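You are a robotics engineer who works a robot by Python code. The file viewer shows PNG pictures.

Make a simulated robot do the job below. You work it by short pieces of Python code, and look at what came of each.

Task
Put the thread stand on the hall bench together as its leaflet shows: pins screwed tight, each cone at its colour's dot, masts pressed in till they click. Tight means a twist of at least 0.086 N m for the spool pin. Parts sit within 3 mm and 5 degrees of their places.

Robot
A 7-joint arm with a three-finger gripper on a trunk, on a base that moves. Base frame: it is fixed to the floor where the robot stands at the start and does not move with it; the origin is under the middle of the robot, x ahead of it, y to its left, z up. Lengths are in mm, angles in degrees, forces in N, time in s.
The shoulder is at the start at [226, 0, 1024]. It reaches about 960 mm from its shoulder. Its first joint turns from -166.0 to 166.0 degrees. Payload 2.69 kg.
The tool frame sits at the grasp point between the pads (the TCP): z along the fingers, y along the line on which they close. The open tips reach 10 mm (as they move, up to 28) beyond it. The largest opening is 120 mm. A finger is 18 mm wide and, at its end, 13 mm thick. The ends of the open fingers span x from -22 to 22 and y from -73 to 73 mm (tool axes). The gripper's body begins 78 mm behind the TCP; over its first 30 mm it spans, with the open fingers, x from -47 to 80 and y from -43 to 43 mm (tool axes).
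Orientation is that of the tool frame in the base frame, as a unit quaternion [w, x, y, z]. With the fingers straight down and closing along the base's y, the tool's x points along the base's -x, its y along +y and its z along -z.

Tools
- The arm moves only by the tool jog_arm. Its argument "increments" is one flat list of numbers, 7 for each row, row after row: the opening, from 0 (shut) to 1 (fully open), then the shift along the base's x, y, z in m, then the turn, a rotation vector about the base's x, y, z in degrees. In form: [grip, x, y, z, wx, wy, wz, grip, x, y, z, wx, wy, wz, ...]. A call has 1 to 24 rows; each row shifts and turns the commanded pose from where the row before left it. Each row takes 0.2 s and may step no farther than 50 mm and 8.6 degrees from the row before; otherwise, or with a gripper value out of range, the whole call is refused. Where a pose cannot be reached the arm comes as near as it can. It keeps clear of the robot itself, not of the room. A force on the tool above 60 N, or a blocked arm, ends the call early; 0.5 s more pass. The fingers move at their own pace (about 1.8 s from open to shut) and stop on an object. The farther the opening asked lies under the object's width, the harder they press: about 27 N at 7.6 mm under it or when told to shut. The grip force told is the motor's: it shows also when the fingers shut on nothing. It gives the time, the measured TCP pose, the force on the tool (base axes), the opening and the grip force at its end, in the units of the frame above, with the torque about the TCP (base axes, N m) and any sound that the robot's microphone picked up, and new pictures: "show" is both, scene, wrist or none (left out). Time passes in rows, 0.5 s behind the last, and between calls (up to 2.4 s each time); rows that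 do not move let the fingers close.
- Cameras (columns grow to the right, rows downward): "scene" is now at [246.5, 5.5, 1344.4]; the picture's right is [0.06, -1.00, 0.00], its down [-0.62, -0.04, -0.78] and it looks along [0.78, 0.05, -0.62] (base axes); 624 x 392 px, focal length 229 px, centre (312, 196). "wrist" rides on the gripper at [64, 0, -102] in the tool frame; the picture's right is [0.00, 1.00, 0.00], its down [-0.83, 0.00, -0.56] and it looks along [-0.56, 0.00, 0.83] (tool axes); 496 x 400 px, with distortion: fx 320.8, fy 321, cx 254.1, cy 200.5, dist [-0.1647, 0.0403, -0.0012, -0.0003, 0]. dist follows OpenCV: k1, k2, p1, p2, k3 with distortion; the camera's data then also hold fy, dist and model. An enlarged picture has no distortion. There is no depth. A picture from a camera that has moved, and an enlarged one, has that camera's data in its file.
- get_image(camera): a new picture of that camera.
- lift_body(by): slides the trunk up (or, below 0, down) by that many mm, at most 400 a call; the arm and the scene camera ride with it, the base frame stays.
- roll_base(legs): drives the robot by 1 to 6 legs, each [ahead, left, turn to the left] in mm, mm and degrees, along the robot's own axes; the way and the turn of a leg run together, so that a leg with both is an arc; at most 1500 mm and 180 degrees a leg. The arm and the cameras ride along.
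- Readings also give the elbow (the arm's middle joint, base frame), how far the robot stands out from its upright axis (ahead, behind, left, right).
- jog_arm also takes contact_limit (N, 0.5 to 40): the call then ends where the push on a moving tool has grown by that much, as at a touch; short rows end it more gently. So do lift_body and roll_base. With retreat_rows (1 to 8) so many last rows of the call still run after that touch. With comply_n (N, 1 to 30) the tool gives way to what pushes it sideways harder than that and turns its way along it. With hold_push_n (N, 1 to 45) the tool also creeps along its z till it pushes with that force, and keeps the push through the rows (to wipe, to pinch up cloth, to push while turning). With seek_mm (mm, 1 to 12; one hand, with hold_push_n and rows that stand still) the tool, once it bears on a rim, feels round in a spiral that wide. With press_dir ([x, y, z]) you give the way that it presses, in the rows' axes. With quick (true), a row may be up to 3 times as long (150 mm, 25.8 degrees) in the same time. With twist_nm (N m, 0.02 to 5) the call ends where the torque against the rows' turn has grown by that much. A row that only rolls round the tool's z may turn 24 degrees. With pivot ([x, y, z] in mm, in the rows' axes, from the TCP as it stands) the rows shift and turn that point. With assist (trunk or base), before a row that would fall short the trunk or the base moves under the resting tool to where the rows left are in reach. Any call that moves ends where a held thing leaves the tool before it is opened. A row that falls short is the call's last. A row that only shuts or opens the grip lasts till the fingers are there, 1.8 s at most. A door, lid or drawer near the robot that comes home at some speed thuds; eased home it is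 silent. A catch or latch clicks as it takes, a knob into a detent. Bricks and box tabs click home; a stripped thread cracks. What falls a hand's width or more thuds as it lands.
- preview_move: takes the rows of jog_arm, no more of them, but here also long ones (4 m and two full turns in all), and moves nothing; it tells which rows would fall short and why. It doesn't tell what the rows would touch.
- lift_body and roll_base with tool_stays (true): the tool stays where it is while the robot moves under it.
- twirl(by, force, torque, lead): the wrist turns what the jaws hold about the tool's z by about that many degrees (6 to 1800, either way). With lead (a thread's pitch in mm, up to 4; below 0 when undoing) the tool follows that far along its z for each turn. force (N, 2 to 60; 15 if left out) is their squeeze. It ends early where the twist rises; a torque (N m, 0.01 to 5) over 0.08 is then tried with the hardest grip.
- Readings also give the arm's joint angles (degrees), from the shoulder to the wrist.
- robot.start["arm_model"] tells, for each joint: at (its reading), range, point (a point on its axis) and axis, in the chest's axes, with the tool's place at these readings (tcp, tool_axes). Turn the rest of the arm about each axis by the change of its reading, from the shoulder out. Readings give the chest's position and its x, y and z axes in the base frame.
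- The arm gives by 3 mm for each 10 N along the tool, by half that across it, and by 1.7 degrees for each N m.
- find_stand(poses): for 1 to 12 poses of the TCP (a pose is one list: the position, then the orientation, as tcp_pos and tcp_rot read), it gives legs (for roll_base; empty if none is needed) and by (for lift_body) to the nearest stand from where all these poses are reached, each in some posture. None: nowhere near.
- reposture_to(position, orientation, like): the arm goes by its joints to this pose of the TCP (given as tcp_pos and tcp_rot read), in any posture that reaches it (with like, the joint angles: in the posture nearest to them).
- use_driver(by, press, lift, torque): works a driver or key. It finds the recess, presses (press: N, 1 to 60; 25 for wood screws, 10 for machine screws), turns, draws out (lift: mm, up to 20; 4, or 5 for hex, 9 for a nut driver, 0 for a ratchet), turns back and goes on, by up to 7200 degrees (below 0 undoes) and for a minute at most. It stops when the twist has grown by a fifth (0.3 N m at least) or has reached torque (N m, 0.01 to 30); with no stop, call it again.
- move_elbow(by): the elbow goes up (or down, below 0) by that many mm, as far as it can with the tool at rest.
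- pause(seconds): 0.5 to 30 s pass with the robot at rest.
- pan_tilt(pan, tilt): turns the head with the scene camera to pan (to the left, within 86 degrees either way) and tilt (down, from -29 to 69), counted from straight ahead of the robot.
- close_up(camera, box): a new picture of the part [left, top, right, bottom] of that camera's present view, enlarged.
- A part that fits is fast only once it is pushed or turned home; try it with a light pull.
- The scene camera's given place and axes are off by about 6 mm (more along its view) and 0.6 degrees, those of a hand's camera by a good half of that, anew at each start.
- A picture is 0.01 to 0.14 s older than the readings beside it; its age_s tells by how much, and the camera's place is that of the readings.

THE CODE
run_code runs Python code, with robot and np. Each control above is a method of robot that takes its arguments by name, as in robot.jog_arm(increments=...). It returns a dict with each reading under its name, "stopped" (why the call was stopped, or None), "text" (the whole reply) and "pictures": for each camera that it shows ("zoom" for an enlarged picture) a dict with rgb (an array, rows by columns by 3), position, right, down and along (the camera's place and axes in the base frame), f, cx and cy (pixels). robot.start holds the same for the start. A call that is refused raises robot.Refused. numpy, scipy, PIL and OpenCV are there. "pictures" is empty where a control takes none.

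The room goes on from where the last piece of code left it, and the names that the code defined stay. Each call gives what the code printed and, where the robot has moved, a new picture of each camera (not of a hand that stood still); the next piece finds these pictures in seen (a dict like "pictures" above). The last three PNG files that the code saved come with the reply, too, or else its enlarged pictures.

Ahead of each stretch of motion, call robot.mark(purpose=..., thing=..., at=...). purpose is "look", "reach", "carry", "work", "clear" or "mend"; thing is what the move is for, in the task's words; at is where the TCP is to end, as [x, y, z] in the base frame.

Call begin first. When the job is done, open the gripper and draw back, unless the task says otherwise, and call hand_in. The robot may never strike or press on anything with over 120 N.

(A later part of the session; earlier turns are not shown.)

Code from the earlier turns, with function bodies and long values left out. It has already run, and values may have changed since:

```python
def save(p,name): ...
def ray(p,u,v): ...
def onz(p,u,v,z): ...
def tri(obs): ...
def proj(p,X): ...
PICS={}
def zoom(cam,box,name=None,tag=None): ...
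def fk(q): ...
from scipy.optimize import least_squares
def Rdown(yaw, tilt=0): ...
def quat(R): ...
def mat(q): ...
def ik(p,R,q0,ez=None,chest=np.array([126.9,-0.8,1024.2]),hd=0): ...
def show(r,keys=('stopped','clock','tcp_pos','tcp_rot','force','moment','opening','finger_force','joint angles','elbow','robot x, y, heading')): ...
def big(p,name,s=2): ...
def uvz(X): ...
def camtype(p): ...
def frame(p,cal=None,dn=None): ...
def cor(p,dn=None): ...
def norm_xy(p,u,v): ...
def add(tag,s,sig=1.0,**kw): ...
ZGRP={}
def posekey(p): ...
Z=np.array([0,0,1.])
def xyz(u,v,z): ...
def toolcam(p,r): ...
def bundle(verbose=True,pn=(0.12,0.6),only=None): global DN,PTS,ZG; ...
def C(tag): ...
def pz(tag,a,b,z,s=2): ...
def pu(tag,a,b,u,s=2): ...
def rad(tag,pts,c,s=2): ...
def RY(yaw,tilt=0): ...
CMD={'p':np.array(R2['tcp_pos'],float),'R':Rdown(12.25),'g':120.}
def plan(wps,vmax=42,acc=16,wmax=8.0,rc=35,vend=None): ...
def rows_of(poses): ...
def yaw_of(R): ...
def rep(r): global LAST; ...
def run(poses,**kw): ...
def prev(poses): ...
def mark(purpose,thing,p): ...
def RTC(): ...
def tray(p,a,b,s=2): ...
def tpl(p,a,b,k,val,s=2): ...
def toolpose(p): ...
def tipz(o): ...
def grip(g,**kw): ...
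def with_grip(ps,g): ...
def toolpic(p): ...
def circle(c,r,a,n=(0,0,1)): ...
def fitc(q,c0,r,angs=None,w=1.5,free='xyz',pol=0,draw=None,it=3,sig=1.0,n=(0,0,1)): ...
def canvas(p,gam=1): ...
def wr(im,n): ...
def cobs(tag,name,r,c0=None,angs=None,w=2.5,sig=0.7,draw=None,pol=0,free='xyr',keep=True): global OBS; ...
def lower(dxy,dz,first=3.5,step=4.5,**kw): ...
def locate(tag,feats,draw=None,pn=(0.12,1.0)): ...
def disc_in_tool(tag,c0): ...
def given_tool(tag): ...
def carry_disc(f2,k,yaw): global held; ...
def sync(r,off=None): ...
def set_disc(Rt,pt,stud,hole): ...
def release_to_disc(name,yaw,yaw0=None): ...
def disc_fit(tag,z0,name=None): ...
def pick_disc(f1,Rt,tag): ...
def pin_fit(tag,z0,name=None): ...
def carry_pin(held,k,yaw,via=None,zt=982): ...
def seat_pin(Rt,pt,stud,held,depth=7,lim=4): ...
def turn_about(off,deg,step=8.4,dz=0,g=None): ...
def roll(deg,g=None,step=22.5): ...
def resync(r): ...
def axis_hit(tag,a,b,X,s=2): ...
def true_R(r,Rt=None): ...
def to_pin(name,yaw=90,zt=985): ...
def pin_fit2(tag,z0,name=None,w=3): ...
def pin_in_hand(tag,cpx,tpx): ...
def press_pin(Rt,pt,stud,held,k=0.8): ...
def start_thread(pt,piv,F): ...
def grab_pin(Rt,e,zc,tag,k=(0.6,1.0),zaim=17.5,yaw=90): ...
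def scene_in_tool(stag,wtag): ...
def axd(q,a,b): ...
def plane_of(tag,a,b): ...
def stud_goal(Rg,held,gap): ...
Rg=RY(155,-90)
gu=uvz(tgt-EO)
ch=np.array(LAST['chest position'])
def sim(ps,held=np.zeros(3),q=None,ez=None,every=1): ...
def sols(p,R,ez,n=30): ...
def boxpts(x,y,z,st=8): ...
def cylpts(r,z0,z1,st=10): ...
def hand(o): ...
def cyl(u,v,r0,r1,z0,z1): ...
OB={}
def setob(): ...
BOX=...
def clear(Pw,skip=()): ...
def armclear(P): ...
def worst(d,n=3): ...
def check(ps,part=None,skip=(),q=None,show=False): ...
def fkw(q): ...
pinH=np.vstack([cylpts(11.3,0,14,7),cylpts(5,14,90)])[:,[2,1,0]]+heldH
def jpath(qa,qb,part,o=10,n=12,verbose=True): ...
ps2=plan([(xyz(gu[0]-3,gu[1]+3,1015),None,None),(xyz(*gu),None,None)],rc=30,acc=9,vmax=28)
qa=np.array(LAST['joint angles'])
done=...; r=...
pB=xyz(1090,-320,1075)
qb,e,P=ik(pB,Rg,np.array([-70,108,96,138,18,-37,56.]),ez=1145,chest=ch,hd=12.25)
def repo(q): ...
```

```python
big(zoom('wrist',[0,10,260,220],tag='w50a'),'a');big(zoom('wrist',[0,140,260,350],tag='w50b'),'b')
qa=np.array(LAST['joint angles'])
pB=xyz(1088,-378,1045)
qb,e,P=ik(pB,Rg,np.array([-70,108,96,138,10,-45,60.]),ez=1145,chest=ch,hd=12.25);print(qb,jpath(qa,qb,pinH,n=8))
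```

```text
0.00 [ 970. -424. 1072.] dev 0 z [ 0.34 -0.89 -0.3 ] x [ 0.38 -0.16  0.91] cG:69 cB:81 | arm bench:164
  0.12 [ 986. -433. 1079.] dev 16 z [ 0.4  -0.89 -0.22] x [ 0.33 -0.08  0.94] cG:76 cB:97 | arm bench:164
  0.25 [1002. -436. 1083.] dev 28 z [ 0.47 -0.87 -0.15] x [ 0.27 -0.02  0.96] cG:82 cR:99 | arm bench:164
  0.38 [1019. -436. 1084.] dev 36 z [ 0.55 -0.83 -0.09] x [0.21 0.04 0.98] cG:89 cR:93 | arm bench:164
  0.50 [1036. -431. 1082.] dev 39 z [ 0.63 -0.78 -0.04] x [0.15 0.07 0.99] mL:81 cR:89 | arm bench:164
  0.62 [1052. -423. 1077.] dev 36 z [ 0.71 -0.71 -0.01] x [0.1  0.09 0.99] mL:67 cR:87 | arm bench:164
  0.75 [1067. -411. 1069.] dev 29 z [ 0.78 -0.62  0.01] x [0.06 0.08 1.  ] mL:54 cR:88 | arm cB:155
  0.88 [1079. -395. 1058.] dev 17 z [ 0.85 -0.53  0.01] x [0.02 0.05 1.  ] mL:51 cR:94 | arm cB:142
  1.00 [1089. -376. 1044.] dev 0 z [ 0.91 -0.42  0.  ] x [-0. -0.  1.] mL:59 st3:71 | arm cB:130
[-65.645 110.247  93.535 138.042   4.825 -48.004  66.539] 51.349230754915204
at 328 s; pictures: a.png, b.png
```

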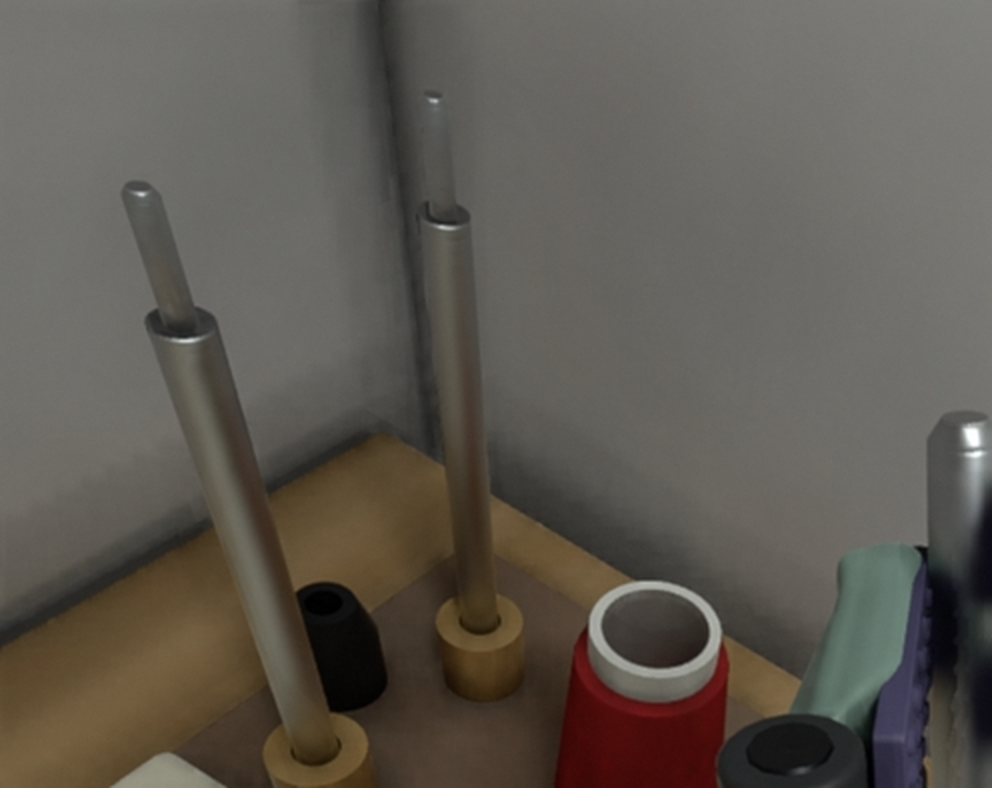

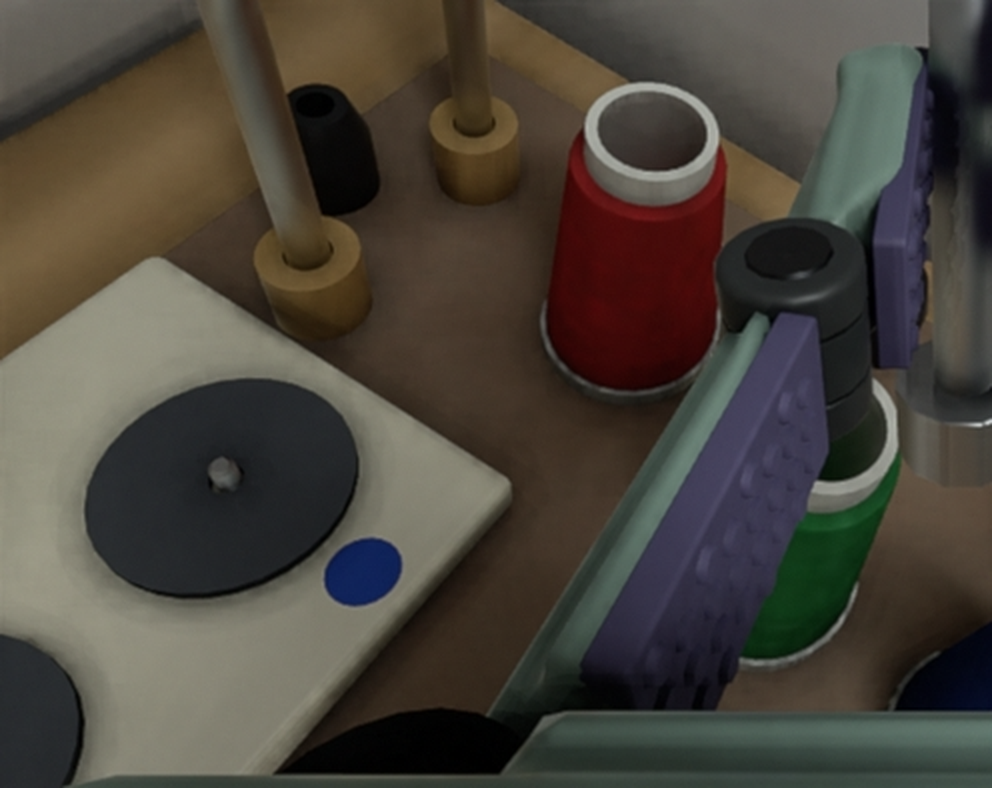

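```python
add('w50a',2,1,mLt=(138,187),mRt=(434,96),mLs=(182,323),mRs=(445,214),hB=(323,602),mRh=(480,620),cR=(655,631),bBR=(386,433))
add('w50b',2,1,mLh=(309,254),st4=(222,466),dotB=(363,571));add('s5a',2,1,bBR=(836,411));ZGRP.update(mLh='mh',mRh='mh',bBR='bench',mLt='mt',mRt='mt',mLs='ms',mRs='ms')
mark('mend','spool pin',pB)
ok=repo(qb)
if ok:
    CMD['R']=Rg.copy()
    big(zoom('wrist',[130,80,378,345],tag='w51a'),'a');big(zoom('scene',[310,110,440,230],tag='s51a'),'b')
    bundle(only=['mLt','mRt','mLs','mRs','mLh','mRh','hB','cR','st4','bBR'])
    ps2=plan([(xyz(*gu),None,None)],acc=9,vmax=26);check(ps2,pinH);prev(ps2)
```

```text
t 329.8 stop: None | uvz [1089.3 -376.4 1044.1] cmd [1088.6 -376.4 1044. ] yaw -45.5 dR [-0.1 -0.2 -0.2] | F [ 0.5 -0.7 -0.2] M [ 0.041  0.001 -0.03 ] open 9.3 ff 27.0 
   q [-65.9, 109.4, 93.4, 138.0, 4.9, -47.9, 67.4] elbow [ 724.   39. 1139.]
cal {'scene': array([-0.067, -0.056, -0.006, -7.141,  8.383, 17.39 ]), 'wrist': array([ 0.033,  0.109, -0.057, -0.464, -1.037, -7.873])} sd [0.078 0.094 0.079 1.099 1.047 0.907 0.08  0.077 0.084 0.434 0.525 0.726]
groups {'bar': 851.1, 'bench': 820.1, 'boss': 868.3, 'cone': 937.4, 'disc': 845.8, 'hold': 871.4, 'mh': 860.4, 'ms': 1010.7, 'mt': 1038.7, 'pc': 843.2, 'peg': 849.6, 'pg': 836.4, 'pin': 918.9, 'plate': 845.4, 'sh1': 29.5, 'sh2': 187.8, 'sh3': 364.1, 'sock': 869.2, 'stud': 858.8} rms 0.38610574444632645
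bBR      uvz [1273.6 -608.1  820.1] sd [2.6 1.4 2.1]
cR       uvz [1065.1 -507.3  937.4] sd [0.8 0.6 0.9]
hB       uvz [1181.5 -495.5  871.4] sd [1.  0.6 0.9]
mLh      uvz [1147.6 -457.5  860.4] sd [1.5 0.7 1.5]
mLs      uvz [1149.  -458.  1010.7] sd [1.6 0.7 1.2]
mLt      uvz [1149.  -457.8 1038.7] sd [1.8 0.7 1.1]
mRh      uvz [1148.4 -527.3  860.4] sd [1.5 1.1 1.5]
mRs      uvz [1148.8 -528.1 1010.7] sd [1.7 0.9 1.2]
mRt      uvz [1148.6 -527.6 1038.7] sd [1.9 1.  1.1]
st4      uvz [1115.6 -396.8  858.8] sd [0.6 0.5 0.8]
  hand hA:19 bossR:24 bar:29 st3:40 | part plate:21 mat:38 mLh:43 | arm peg2:29 mat:43 | elbow min 1037 err 0.0 q [-60.  94. 110. 134.  24. -53.  69.]
preview: 8 rows; every row is in reach
at 330 s; pictures: scene, wrist, a.png, b.png
```

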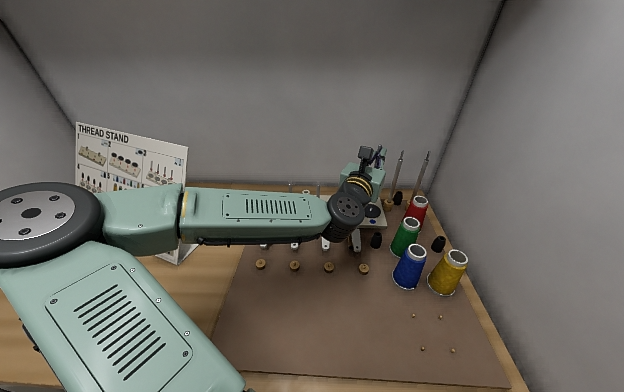

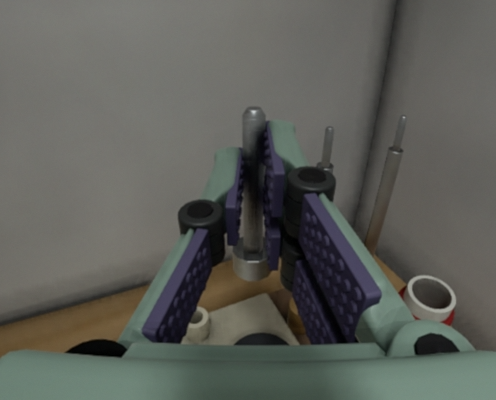

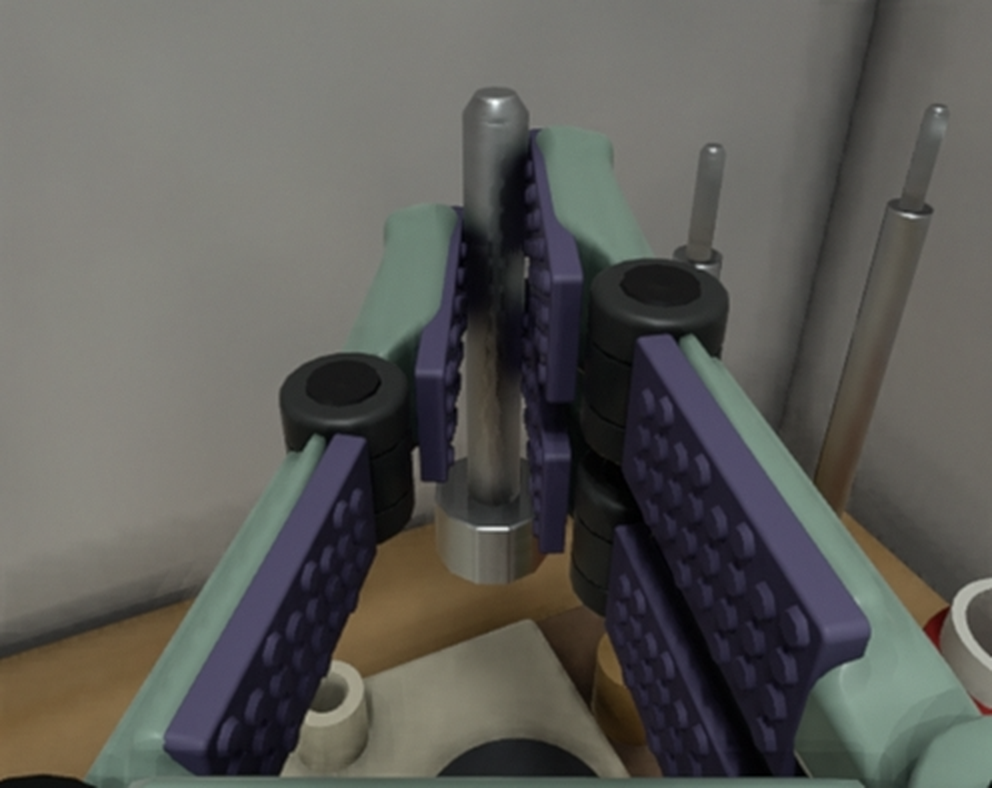

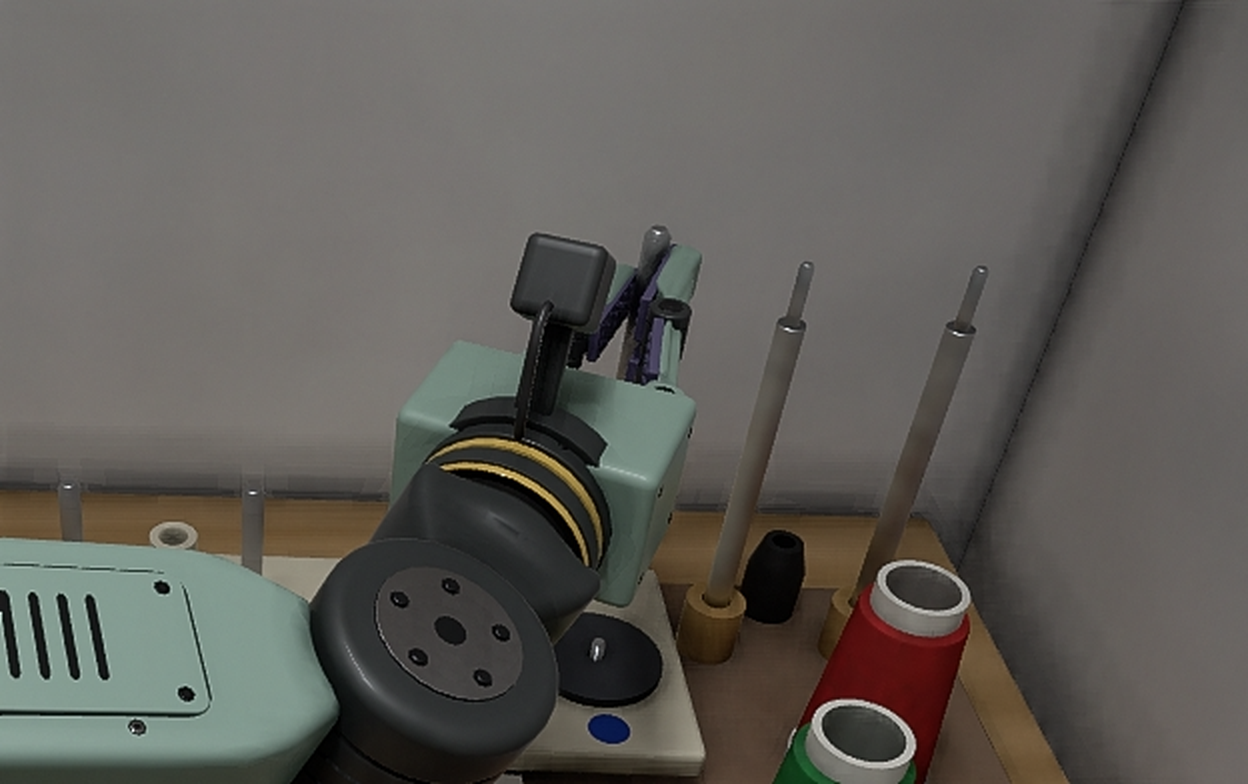

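```python
TC=np.array([69.8,-0.1,-108.1])
def tipz(o): return 26.5-(57-np.sqrt(57**2-(o/2-18)**2))
for k in list(OB): o=OB[k];OB[k]=o[:5]+(o[5]+1.5,)
for k in list(BOX): BOX[k]=BOX[k][:2]+(BOX[k][2]+1.5,)
add('w51a',2,1,mLt=(712,147),mRt=(938,107),mRs=(910,209),mLs=(697,257))
o,d1=tray('w51a',495.5,95);_,d2=tray('w51a',493,492)
def f(x):
    T=o+d1*x[0];Cc_=o+d2*x[1];a=(T-Cc_)/np.linalg.norm(T-Cc_);return [np.linalg.norm(T-Cc_)-75.8,(np.degrees(np.arcsin(a[2]))-0.8)]
s=least_squares(f,[135,175]);T=o+d1*s.x[0];Cc_=o+d2*s.x[1];aH=(T-Cc_)/75.8;print('top',T,'collar',Cc_,'axis',aH)
print('collar width',tpl('w51a',436,505,2,Cc_[2])[1],'shaft width',tpl('w51a',463,130,2,T[2])[1],tpl('w51a',528,130,2,T[2])[1])
print('scene check',tri([(scene_in_tool('s51a','w51a'),658/2,231/2),(toolpic('w51a'),495.5/2,95/2)]))
print('scene bottom',ray(scene_in_tool('s48a','w48a'),219,291), proj(scene_in_tool('s48a','w48a'),Cc_-aH*14.2))
heldH=Cc_-aH*14.2;print('bottom',heldH)
Rt,pt=toolpose('w51a');print(uvz(pt-CMD['p']),'pin lean',uvz(Rt@aH))
```

```text
top [28.726  0.037 21.467] collar [-47.066  -0.319  20.409] axis [1.    0.005 0.014]
collar width -11.27827625871185 shaft width -4.75992916784693 4.851639572948018
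scene check (array([28.665,  0.36 , 20.343]), [0.5127321641927677, 0.5127321641927903])
scene bottom (array([-268.557,  144.04 , -312.451]), array([ 0.497, -0.346,  0.796])) [218.651 291.976]
bottom [-61.264  -0.386  20.21 ]
[-0.001  1.791 -0.103] pin lean [ 0.013 -0.005  1.   ]
at 330 s; pictures: none, as the robot has not moved
```

```python
Rg=RY(155,-90.4);tgt=stud_goal(Rg,heldH,6);EO2=xyz(0.2,0.8,-0.2);g=tgt-EO2
ps2=plan([(g+Z*45,Rg,None),(g,None,None)],acc=8,vmax=26,rc=20);check(ps2,pinH)
mark('mend','spool pin',tgt)
r=run(ps2)
big(zoom('wrist',[130,150,378,350],tag='w52a'),'a');big(zoom('wrist',[0,60,496,400],tag='w52b'),'b');big(zoom('scene',[310,160,430,290],tag='s52a'),'c')
```

```text
hand hA:17 bossR:25 bar:27 peg2:41 | part plate:20 mat:36 mLh:40 | arm peg2:27 mat:40 | elbow min 1035 err 0.0 q [-59.  94. 110. 134.  25. -53.  69.]
t 331.8 stop: None | uvz [1096.9 -390.1  925.8] cmd [1096.6 -389.2  926.2] yaw -12.8 dR [ 0.1  0.4 -0.1] | F [-0.3 -0.9 -1.1] M [-0.031 -0.003  0.03 ] open 9.3 ff 27.1 
   q [-59.4, 93.8, 109.4, 134.1, 24.0, -53.1, 69.1] elbow [ 767.   36. 1035.]
   >> joints allow a turn about the tool's z of: [140.0, -360.0]
at 332 s; pictures: scene, wrist, a.png, b.png, c.png
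```

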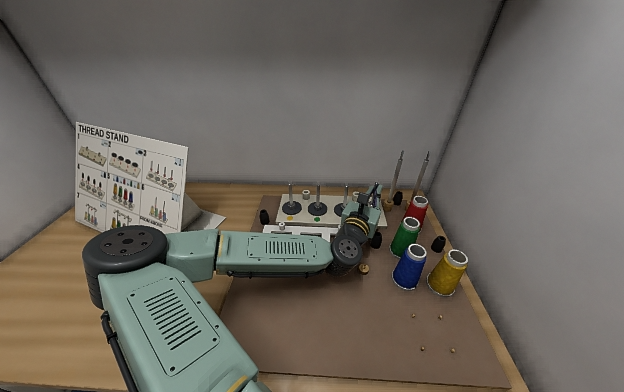

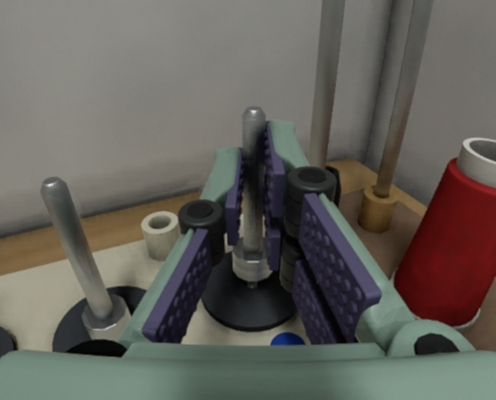

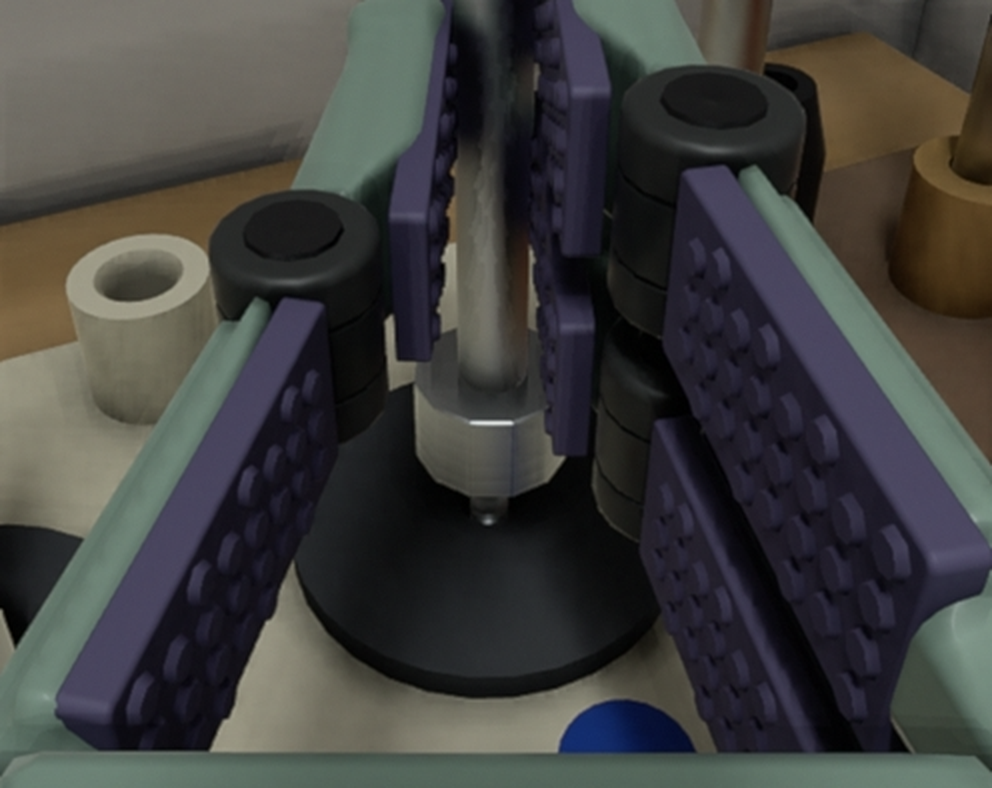

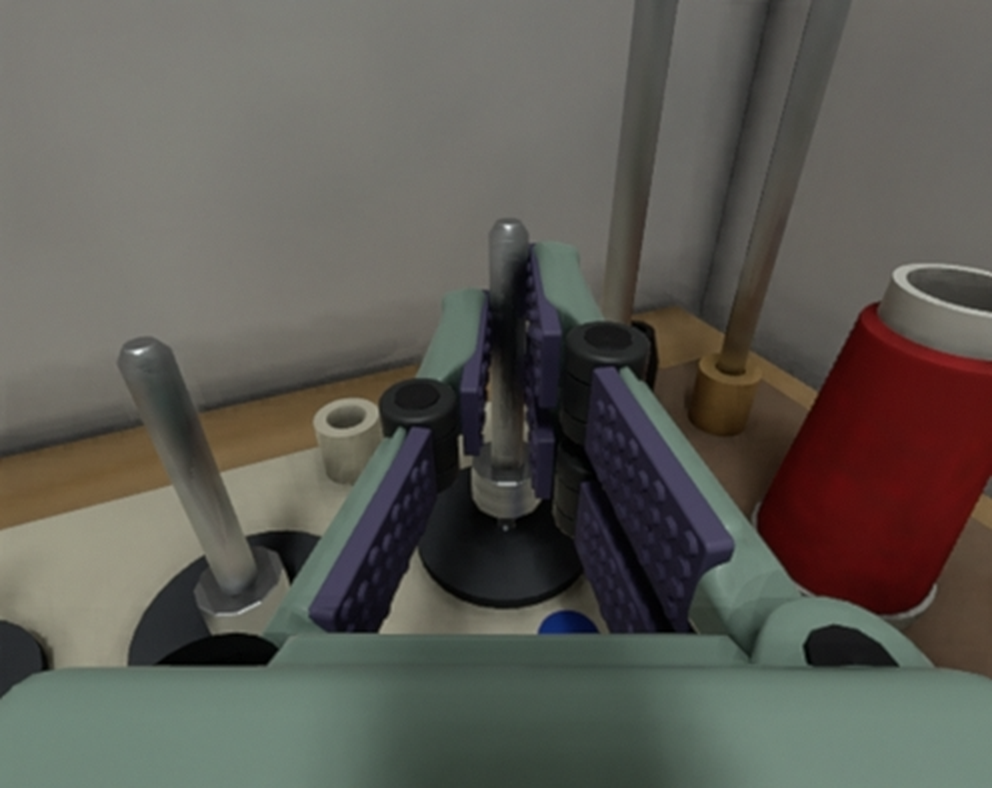

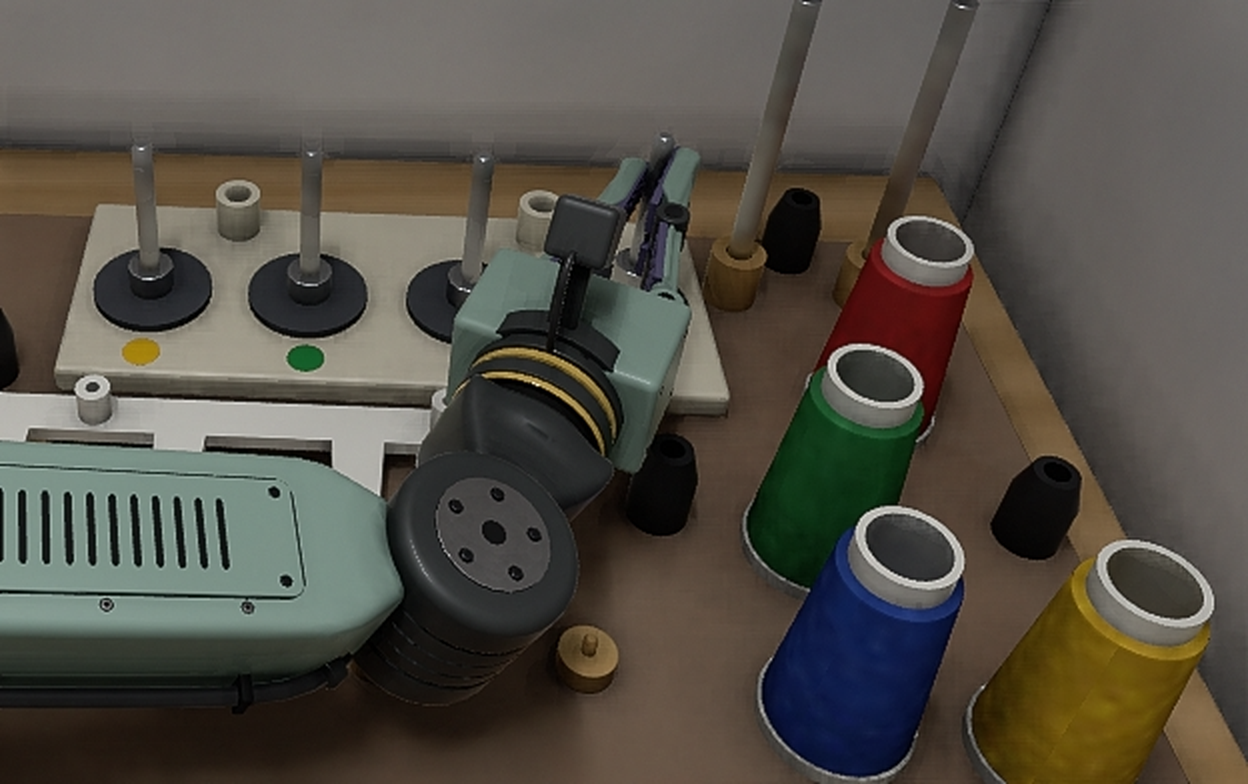

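```python
im=canvas('w52a')
cobs('w52a','sockR',7.1,draw=im,w=2);cobs('w52a','dotB',9.2,angs=np.arange(-75,55,4),free='xy',draw=im,w=2.5)
add('w52b',2,1,p3t=(142,348),mRh=(729,370));add('w52a',2,1,bBR=(866,33))
add('s52a',2,1,p3t=(485,156),sockR=(541,202),sockL=(238,191),dotY=(140,352),dotG=(305,358),mLh=(739,249),hB=(799,196),cR=(930,242),cG=(875,377),cB=(909,546),cY=(1154,584),hC=(1056,469),bossL=(93,386))
add('w38a',2,1,p3t=(514,634));add('s41a',2,1,p3t=(360,404),sockR=(436,466),st4=(550,580),dotB=(563,683),dotR=(345,675))
bundle(only=['st3','st4','p3t','sockR','dotB'])
Rt,pt=toolpose('w52a');print(DN[posekey(PICS['w52a'])],uvz(pt-CMD['p']))
e=Rt.T@(PTS['st4']-pt);print('stud in tool',e,'pin',heldH,'world diff',uvz(PTS['st4']-pt-Rt@heldH),'lean',uvz(Rt@aH))
for z_ in(0,-4,-8.5): print(proj(C('w52a'),PTS['st4']+Z*z_)*2)
wr(im,'a')
```

```text
w52a sockR [1172.49 -356.59  869.17] r 7.38 err 0.09 n 72
   w52a dotB [1071.71 -396.98  845.39] r 9.20 err 0.03 n 33
cal {'scene': array([-0.069, -0.042, -0.017, -7.271,  8.266, 17.228]), 'wrist': array([ 0.012,  0.083, -0.072, -0.448, -1.13 , -8.03 ])} sd [0.074 0.089 0.075 1.046 0.893 0.806 0.075 0.07  0.078 0.386 0.37  0.523]
groups {'bar': 851.2, 'bench': 819.8, 'boss': 868.4, 'cone': 937.6, 'disc': 845.9, 'hold': 871.5, 'mh': 860.0, 'ms': 1010.7, 'mt': 1038.9, 'pc': 843.3, 'peg': 849.7, 'pg': 836.6, 'pin': 919.1, 'plate': 845.5, 'sh1': 29.4, 'sh2': 187.9, 'sh3': 364.0, 'sock': 869.5, 'stud': 858.9} rms 0.39947338699052437
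dotB     uvz [1071.7 -396.7  845.5] sd [0.5 0.3 0.6]
p3t      uvz [1116.4 -315.   939.6] sd [0.6 0.4 0.6]
sockR    uvz [1172.2 -356.   869.5] sd [0.6 0.4 0.6]
st3      uvz [1116.  -315.   858.9] sd [0.5 0.4 0.6]
st4      uvz [1115.8 -396.9  858.9] sd [0.5 0.4 0.6]
[ 0.005 -0.024 -0.045 -0.237 -0.137 -0.467] [-0.81   1.269  0.124]
stud in tool [-67.382  -0.591  21.832] pin [-61.264  -0.386  20.21 ] world diff [ 1.552 -0.525 -6.117] lean [ 0.011 -0.006  1.   ]
[490.529 466.389]
[490.435 484.511]
[490.331 504.392]
at 332 s; pictures: a.png
```

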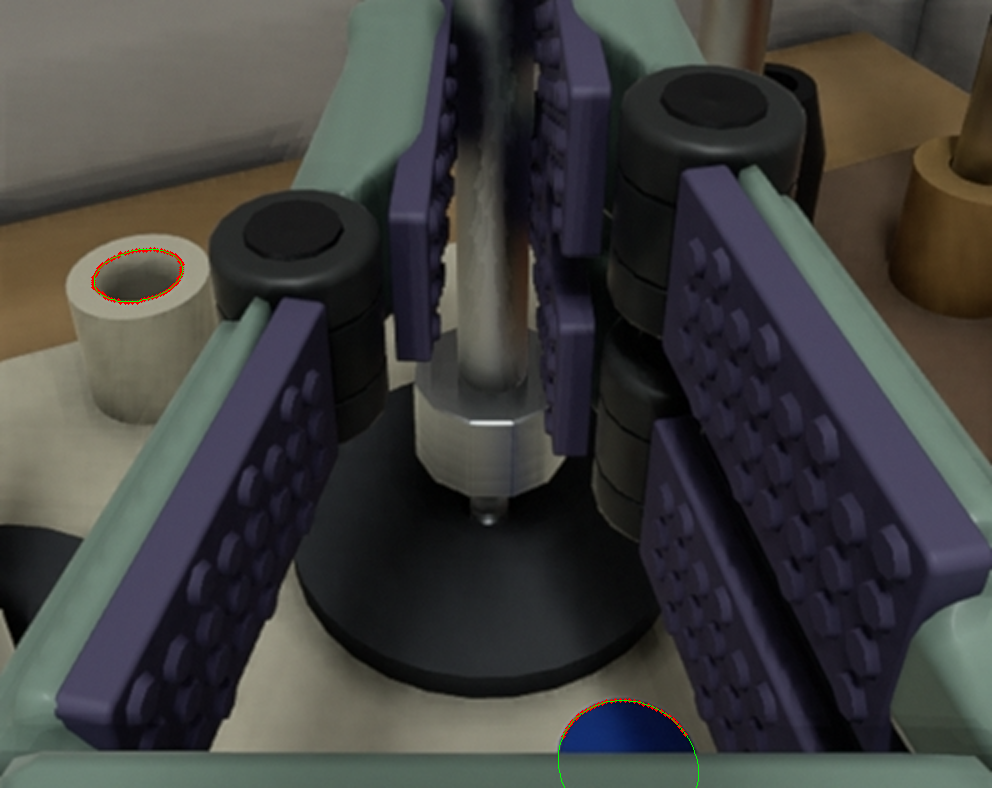

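```python
d=PTS['st4']-pt-Rt@heldH;dxy=d*[1,1,0]*0.9
mark('mend','spool pin',pt+d-Z*5.7)
r=run([(CMD['p']+dxy-Z*2,CMD['R'],1),(CMD['p']+dxy-Z*4.3,CMD['R'],1)])
z0=r['tcp_pos'][2]
r=run([(CMD['p'],CMD['R'],1)]*7,hold_push_n=5,press_dir=[0,0,-1])
big(zoom('wrist',[130,150,378,350],tag='w53a'),'a');zoom('wrist',[0,60,496,400],tag='w53b')
Rt,pt=locate('w53a',[('sockR',7.2,None),('dotB',9.2,np.arange(-75,55,4))])
print('world diff',uvz(PTS['st4']-pt-Rt@heldH))
```

```text
t 332.5 stop: None | uvz [1098.5 -390.1  922.2] cmd [1098.  -389.7  921.9] yaw -45.5 dR [-0.   0.2 -0. ] | F [-0.8 -0.1  0.7] M [-0.031 -0.003  0.02 ] open 9.3 ff 26.6 
   q [-59.3, 93.2, 109.8, 133.6, 24.7, -52.9, 69.0] elbow [ 766.   36. 1032.]
   >> joints allow a turn about the tool's z of: [140.0, -360.0]
t 334.1 stop: None | uvz [1096.2 -388.3  915.8] cmd [1098.  -389.7  921.9] yaw -18.8 dR [0.1 0.1 0.1] | F [-2.7  0.2  2.2] M [-0.021  0.087 -0.03 ] open 9.3 ff 27.4 
   q [-59.3, 92.1, 110.8, 133.2, 26.6, -52.9, 68.9] elbow [ 764.   38. 1022.]
   >> mean force: [-1.6, -0.1, 0.1] | joints allow a turn about the tool's z of: [140.0, -360.0]
  locate dn [-0.06  0.01  0.06 -0.4   1.56 -0.69] res [ 0.02 -0.02 -0.02  0.04] r [(7.35, 0.07), (9.11, 0.04)]
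  tool [1095.72 -387.53  914.99] -cmd [-2.25  2.17 -6.86] yaw -56.35 [-0.11  0.19 -0.14]
world diff [ 1.408 -0.899  5.109]
at 334 s; pictures: scene, wrist, a.png
```

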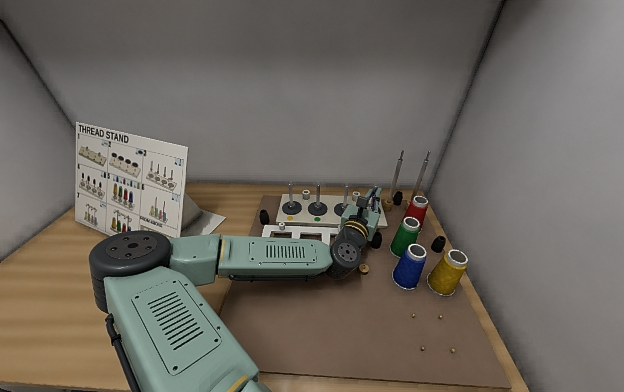

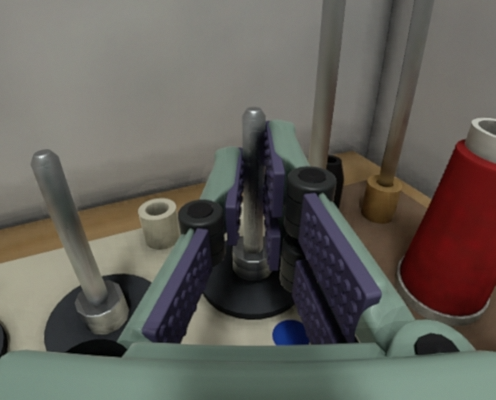

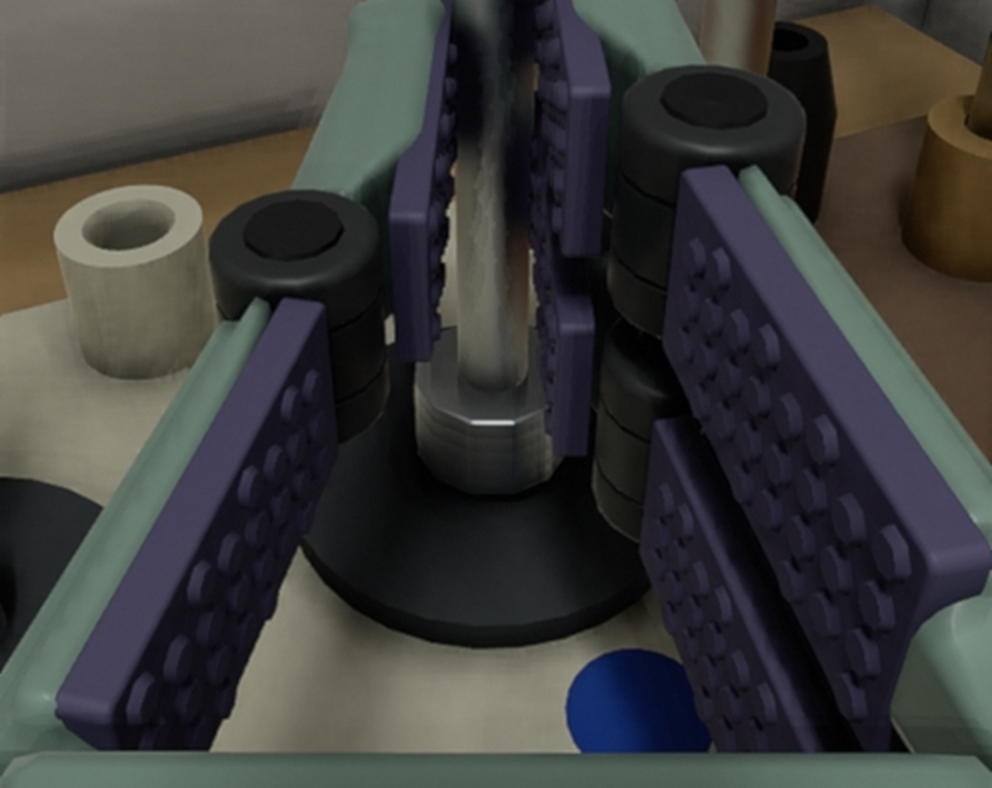

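```python
CMD['p']=CMD['p']*[1,1,0]+Z*(915.0-0.4)
mark('clear','spool pin',CMD['p']+Z*130)
r=run(grip(26))
c=uvz(CMD['p'])
OB['st4']=cyl(1115.8,-396.9,5,5,844,943.5)
ps=plan([(xyz(c[0],c[1],975),None,None),(xyz(c[0]-10,c[1]+25,1050),None,None)],acc=10,vmax=32,rc=25);check(ps,skip=('st4',))
r=run(ps)
big(zoom('scene',[310,160,430,240],tag='s54a'),'c')
qa=np.array(LAST['joint angles'])
for pB in (xyz(1040,-350,1030),xyz(1060,-370,1040)):
    qb,e,P=ik(pB,RY(82),np.array([-40,108,70,90,68,105,40.]),ez=1170,chest=ch,hd=12.25);print(qb,e,jpath(qa,qb,None,o=26,n=10))
```

```text
t 334.9 stop: None | uvz [1098.7 -389.   913.2] cmd [1098.  -389.7  914.6] yaw -4.9 dR [ 0.1  0.1 -0. ] | F [ 0.2 -0.  -0.2] M [ 0.007  0.029 -0.01 ] open 25.4 ff 0.0 
   q [-59.3, 91.9, 110.9, 133.0, 26.7, -52.8, 68.8] elbow [ 769.   34. 1022.]
   >> mean force: [-0.98, -0.14, 0.86] | joints allow a turn about the tool's z of: [140.0, -360.0]
  hand hA:15 bar:18 bossR:22 peg2:34 | part  | arm peg2:18 mat:31 | elbow min 1025 err 0.0 q [-68. 109.  92. 138.   5. -46.  67.]
t 336.8 stop: None | uvz [1087.1 -364.  1048.6] cmd [1088.  -364.7 1050. ] yaw -32.9 dR [-0.   0.1 -0. ] | F [-0.9 -0.2 -0.1] M [0.   0.   0.01] open 25.4 ff 0.1 
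   q [-68.5, 108.6, 92.3, 138.1, 5.1, -45.5, 67.9] elbow [ 714.   45. 1134.]
   >> joints allow a turn about the tool's z of: [120.0, -360.0]
  0.00 [1089. -362. 1050.] dev 0 z [ 0.91 -0.42  0.01] x [-0.01  0.    1.  ] mL:67 st4:85 | arm cB:143
  0.10 [1083. -419. 1067.] dev 59 z [ 0.78 -0.63  0.01] x [-0.04 -0.04  1.  ] mL:44 mR:85 | arm cB:146
  0.20 [1067. -464. 1074.] dev 107 z [ 0.62 -0.79 -0.04] x [-0.08 -0.11  0.99] mL:45 mR:70 | arm cB:154
  0.30 [1049. -496. 1070.] dev 140 z [ 0.45 -0.88 -0.14] x [-0.11 -0.21  0.97] mR:62 mL:69 | arm bench:164
  0.40 [1032. -512. 1057.] dev 160 z [ 0.3  -0.91 -0.28] x [-0.15 -0.34  0.93] mR:74 mL:85 | arm bench:164
  0.50 [1021. -512. 1040.] dev 163 z [ 0.18 -0.87 -0.45] x [-0.19 -0.48  0.86] cR:75 cG:78 | arm bench:164
  0.60 [1017. -499. 1023.] dev 151 z [ 0.09 -0.78 -0.62] x [-0.23 -0.63  0.75] cG:54 cR:59 | arm bench:164
  0.70 [1020. -472. 1010.] dev 127 z [ 0.05 -0.63 -0.78] x [-0.25 -0.76  0.6 ] cG:32 cR:50 | arm bench:164
  0.80 [1027. -436. 1006.] dev 92 z [ 0.03 -0.44 -0.9 ] x [-0.24 -0.87  0.42] cG:38 cR:57 | arm bench:164
  0.90 [1035. -394. 1012.] dev 49 z [ 0.02 -0.22 -0.97] x [-0.21 -0.95  0.21] cG:59 st4:62 | arm bench:164
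  1.00 [1041. -349. 1030.] dev 0 z [-0.  0. -1.] x [-0.14 -0.99  0.  ] st3:80 st4:81 | arm bench:164
[-40.061 112.743  75.096  91.589  66.209 103.092  40.192] 5.493272962440754e-06 32.377704943425975
  0.00 [1089. -362. 1050.] dev 0 z [ 0.91 -0.42  0.01] x [-0.01  0.    1.  ] mL:67 st4:85 | arm cB:143
  0.10 [1086. -420. 1068.] dev 60 z [ 0.78 -0.63  0.01] x [-0.05 -0.04  1.  ] mL:42 mR:82 | arm cB:146
  0.20 [1074. -468. 1076.] dev 106 z [ 0.61 -0.79 -0.04] x [-0.08 -0.11  0.99] mL:43 mR:64 | arm cB:153
  0.30 [1058. -501. 1072.] dev 136 z [ 0.45 -0.88 -0.14] x [-0.13 -0.22  0.97] mR:54 mL:64 | arm bench:164
  0.40 [1044. -519. 1061.] dev 152 z [ 0.3  -0.91 -0.28] x [-0.17 -0.34  0.92] mR:63 mL:78 | arm bench:164
  0.50 [1036. -521. 1045.] dev 154 z [ 0.18 -0.87 -0.45] x [-0.21 -0.49  0.85] mR:72 cR:76 | arm bench:164
  0.60 [1035. -509. 1029.] dev 143 z [ 0.1  -0.77 -0.63] x [-0.25 -0.63  0.74] cR:56 cG:70 | arm bench:164
  0.70 [1040. -485. 1017.] dev 120 z [ 0.06 -0.62 -0.78] x [-0.26 -0.76  0.59] cR:46 cG:48 | arm bench:164
  0.80 [1048. -451. 1014.] dev 87 z [ 0.04 -0.43 -0.9 ] x [-0.25 -0.88  0.41] cG:51 mL:56 | arm bench:164
  0.90 [1056. -411. 1022.] dev 47 z [ 0.02 -0.22 -0.98] x [-0.21 -0.95  0.21] mL:59 st4:59 | arm bench:164
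  1.00 [1061. -369. 1040.] dev 0 z [ 0.  0. -1.] x [-0.14 -0.99  0.  ] st4:74 mL:83 | arm bench:164
[-34.667 112.823  75.922  85.071  67.679 104.881  41.291] 1.3531947895007731e-05 41.62281401750976
at 337 s; pictures: scene, wrist, c.png
```

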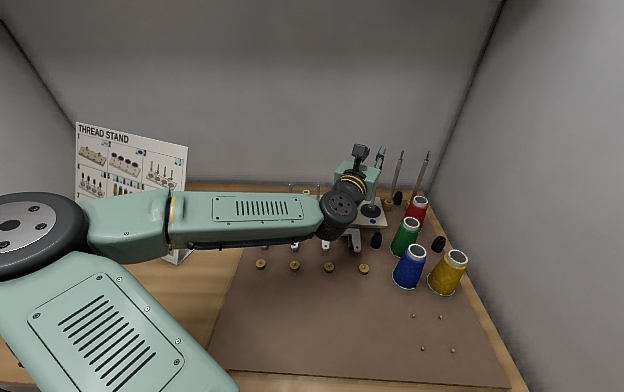

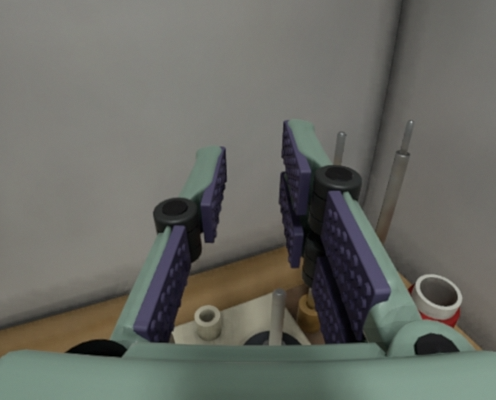

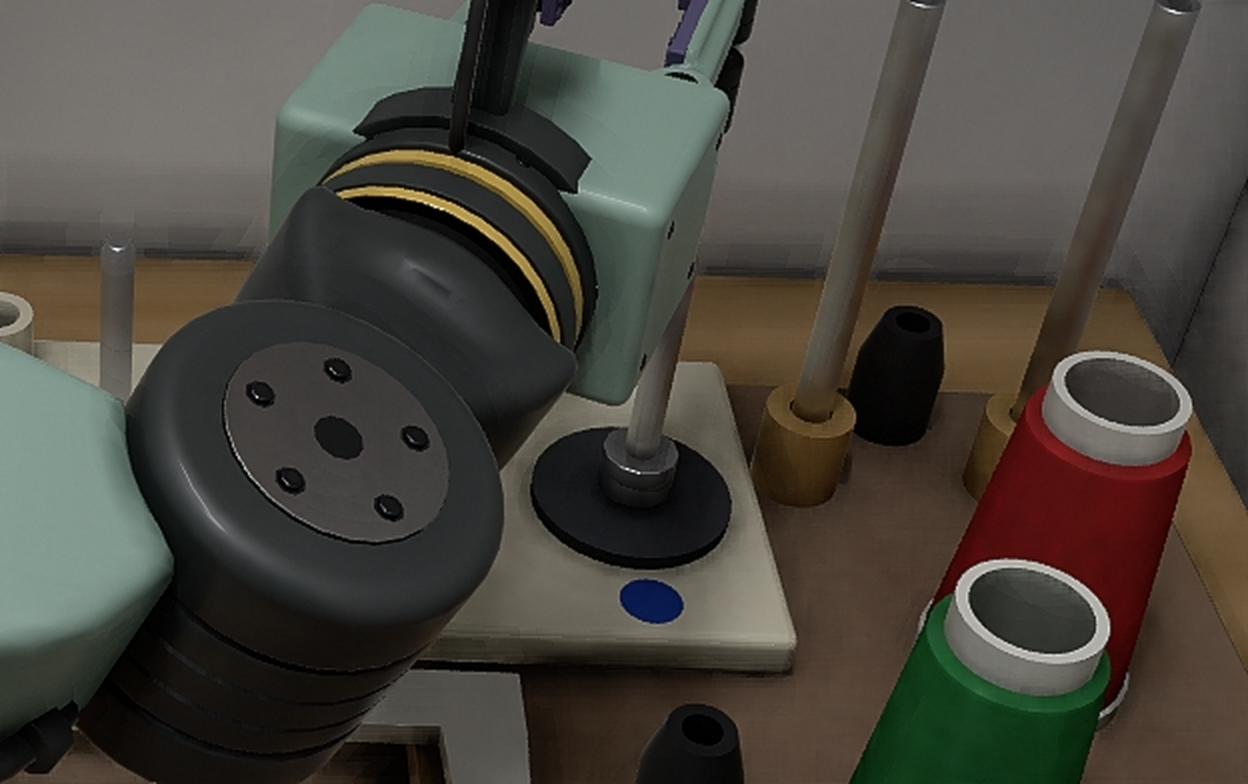

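```python
import inspect
print({k:uvz(v).round(1).tolist() for k,v in PTS.items()})
```

```text
{'bBR': [1274.2, -608.5, 819.8], 'barc': [1034.8, -352.8, 851.2], 'barcL': [1035.1, -83.0, 851.2], 'bench': [662.7, -608.9, 819.8], 'benchL': [663.4, 584.3, 819.8], 'benchlow': [663.6, -610.5, 793.5], 'blue': [723.4, 538.6, 377.5], 'bossL': [1024.3, -136.0, 868.4], 'bossR': [1024.1, -299.8, 868.4], 'cB': [895.7, -447.4, 937.6], 'cG': [979.6, -459.5, 937.6], 'cR': [1065.1, -507.5, 937.6], 'cY': [884.4, -525.7, 937.6], 'casing': [627.2, -645.0, 0.1], 'casing2': [658.0, -643.5, -0.0], 'd1': [915.2, -97.7, 845.9], 'd2': [914.7, -182.7, 845.9], 'd3': [915.1, -267.7, 845.9], 'd4': [914.4, -352.5, 845.9], 'door': [616.4, -763.8, 0.0], 'dotB': [1071.7, -396.7, 845.5], 'dotG': [1071.9, -232.9, 845.5], 'dotR': [1071.8, -314.9, 845.5], 'dotY': [1072.0, -150.9, 845.4], 'eye1': [968.7, -94.9, 851.2], 'eye2': [968.5, -176.7, 851.2], 'eye3': [968.2, -258.8, 851.2], 'eye4': [968.3, -340.8, 851.1], 'green': [727.2, -569.0, 33.3], 'green2': [726.6, -26.5, 35.4], 'hA': [997.4, -395.2, 871.5], 'hB': [1181.7, -495.6, 871.6], 'hC': [992.9, -557.9, 871.6], 'hD': [1069.9, -74.0, 871.5], 'knot': [637.4, 383.1, -0.0], 'legR': [693.9, -611.9, -0.0], 'mLh': [1148.4, -457.9, 860.0], 'mLs': [1149.3, -458.2, 1010.7], 'mLt': [1149.2, -457.9, 1038.9], 'mRh': [1148.8, -527.4, 860.0], 'mRs': [1149.0, -528.3, 1010.7], 'mRt': [1148.8, -527.8, 1038.9], 'matFR': [699.4, -576.4, 828.9], 'olive': [725.4, 4.8, 192.9], 'olive2': [725.5, 541.9, 199.2], 'p3t': [1116.4, -315.0, 939.6], 'pBL': [808.9, -442.1, 919.1], 'pBR': [809.0, -497.3, 919.0], 'pFL': [749.0, -442.2, 919.1], 'pFR': [748.9, -497.1, 919.1], 'peg1': [914.9, -97.7, 849.7], 'peg2': [914.8, -182.8, 849.7], 'peg3': [914.3, -267.8, 849.7], 'peg4': [914.3, -352.6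, 849.7], 'pgBR': [809.4, -497.1, 836.6], 'pgFR': [749.3, -497.0, 836.6], 'pinBLc': [809.0, -442.5, 843.3], 'pinBRc': [808.9, -497.4, 843.3], 'pinFLc': [749.0, -442.3, 843.3], 'pinFRc': [748.9, -497.3, 843.2], 'sh1': [699.6, -593.5, 29.4], 'sh1L': [702.5, 571.1, 29.4], 'sh2': [698.6, -592.8, 187.9], 'sh2L': [701.4, 570.0, 187.9], 'sh3': [697.7, -592.7, 364.0], 'sh3L': [700.0, 568.9, 364.0], 'sockL': [1172.7, -192.4, 869.5], 'sockR': [1172.2, -356.0, 869.5], 'spike': [784.1, 198.1, 417.7], 'st1': [1116.5, -151.3, 858.9], 'st2': [1116.3, -233.0, 859.0], 'st3': [1116.0, -315.0, 858.9], 'st4': [1115.8, -396.9, 858.9], 'stop': [615.2, -732.1, 0.0]}
at 337 s; pictures: none, as the robot has not moved
```

```python
qa=np.array(LAST['joint angles'])
print('min clear',jpath(qa,qb,None,o=26))
mark('reach','spool pin',xyz(1115.8,-396.9,884))
ok=repo(qb)
if not ok:
    for t in (0.6,0.5,0.4):
        if repo(qa+(qb-qa)*t):
            ok=repo(qb);break
print(ok)
```

```text
0.00 [1089. -362. 1050.] dev 0 z [ 0.91 -0.42  0.01] x [-0.01  0.    1.  ] mL:67 st4:85 | arm cB:143
  0.08 [1087. -411. 1066.] dev 51 z [ 0.8  -0.6   0.01] x [-0.04 -0.03  1.  ] mL:42 mR:87 | arm cB:145
  0.17 [1078. -453. 1074.] dev 92 z [ 0.67 -0.74 -0.01] x [-0.07 -0.09  0.99] mL:37 mR:68 | arm cB:150
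  0.25 [1066. -486. 1075.] dev 122 z [ 0.53 -0.84 -0.08] x [-0.1  -0.16  0.98] mR:55 mL:57 | arm cB:159
  0.33 [1053. -508. 1069.] dev 143 z [ 0.39 -0.9  -0.18] x [-0.14 -0.26  0.96] mR:56 mL:69 | arm bench:164
  0.42 [1043. -520. 1058.] dev 153 z [ 0.28 -0.91 -0.31] x [-0.18 -0.37  0.91] mR:65 mL:79 | arm bench:164
  0.50 [1036. -521. 1045.] dev 154 z [ 0.18 -0.87 -0.45] x [-0.21 -0.49  0.85] mR:72 cR:76 | arm bench:164
  0.58 [1035. -512. 1031.] dev 146 z [ 0.11 -0.79 -0.6 ] x [-0.24 -0.61  0.76] cR:59 cG:73 | arm bench:164
  0.67 [1038. -494. 1020.] dev 129 z [ 0.07 -0.68 -0.73] x [-0.26 -0.72  0.64] cR:47 cG:54 | arm bench:164
  0.75 [1044. -469. 1015.] dev 105 z [ 0.05 -0.53 -0.85] x [-0.26 -0.82  0.5 ] cG:45 cR:51 | arm bench:164
  0.83 [1051. -439. 1016.] dev 75 z [ 0.03 -0.36 -0.93] x [-0.24 -0.91  0.35] mL:56 cG:57 | arm bench:164
  0.92 [1058. -404. 1024.] dev 39 z [ 0.02 -0.18 -0.98] x [-0.2  -0.96  0.18] st4:59 mL:61 | arm bench:164
  1.00 [1061. -369. 1040.] dev 0 z [ 0.  0. -1.] x [-0.14 -0.99  0.  ] st4:74 mL:83 | arm bench:164
min clear 36.624095348824895
t 340.8 stop: None | uvz [1059.6 -368.7 1040.8] cmd [1060.6 -368.9 1040.3] yaw 82.3 dR [-0.   0.2  0.3] | F [ 0.9 -0.1  0.1] M [-0.002 -0.01   0.01 ] open 25.4 ff 0.0 
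   q [-34.7, 112.7, 75.8, 84.8, 67.7, 105.1, 41.3] elbow [ 846. -102. 1169.]
True
at 341 s; pictures: scene, wrist
```

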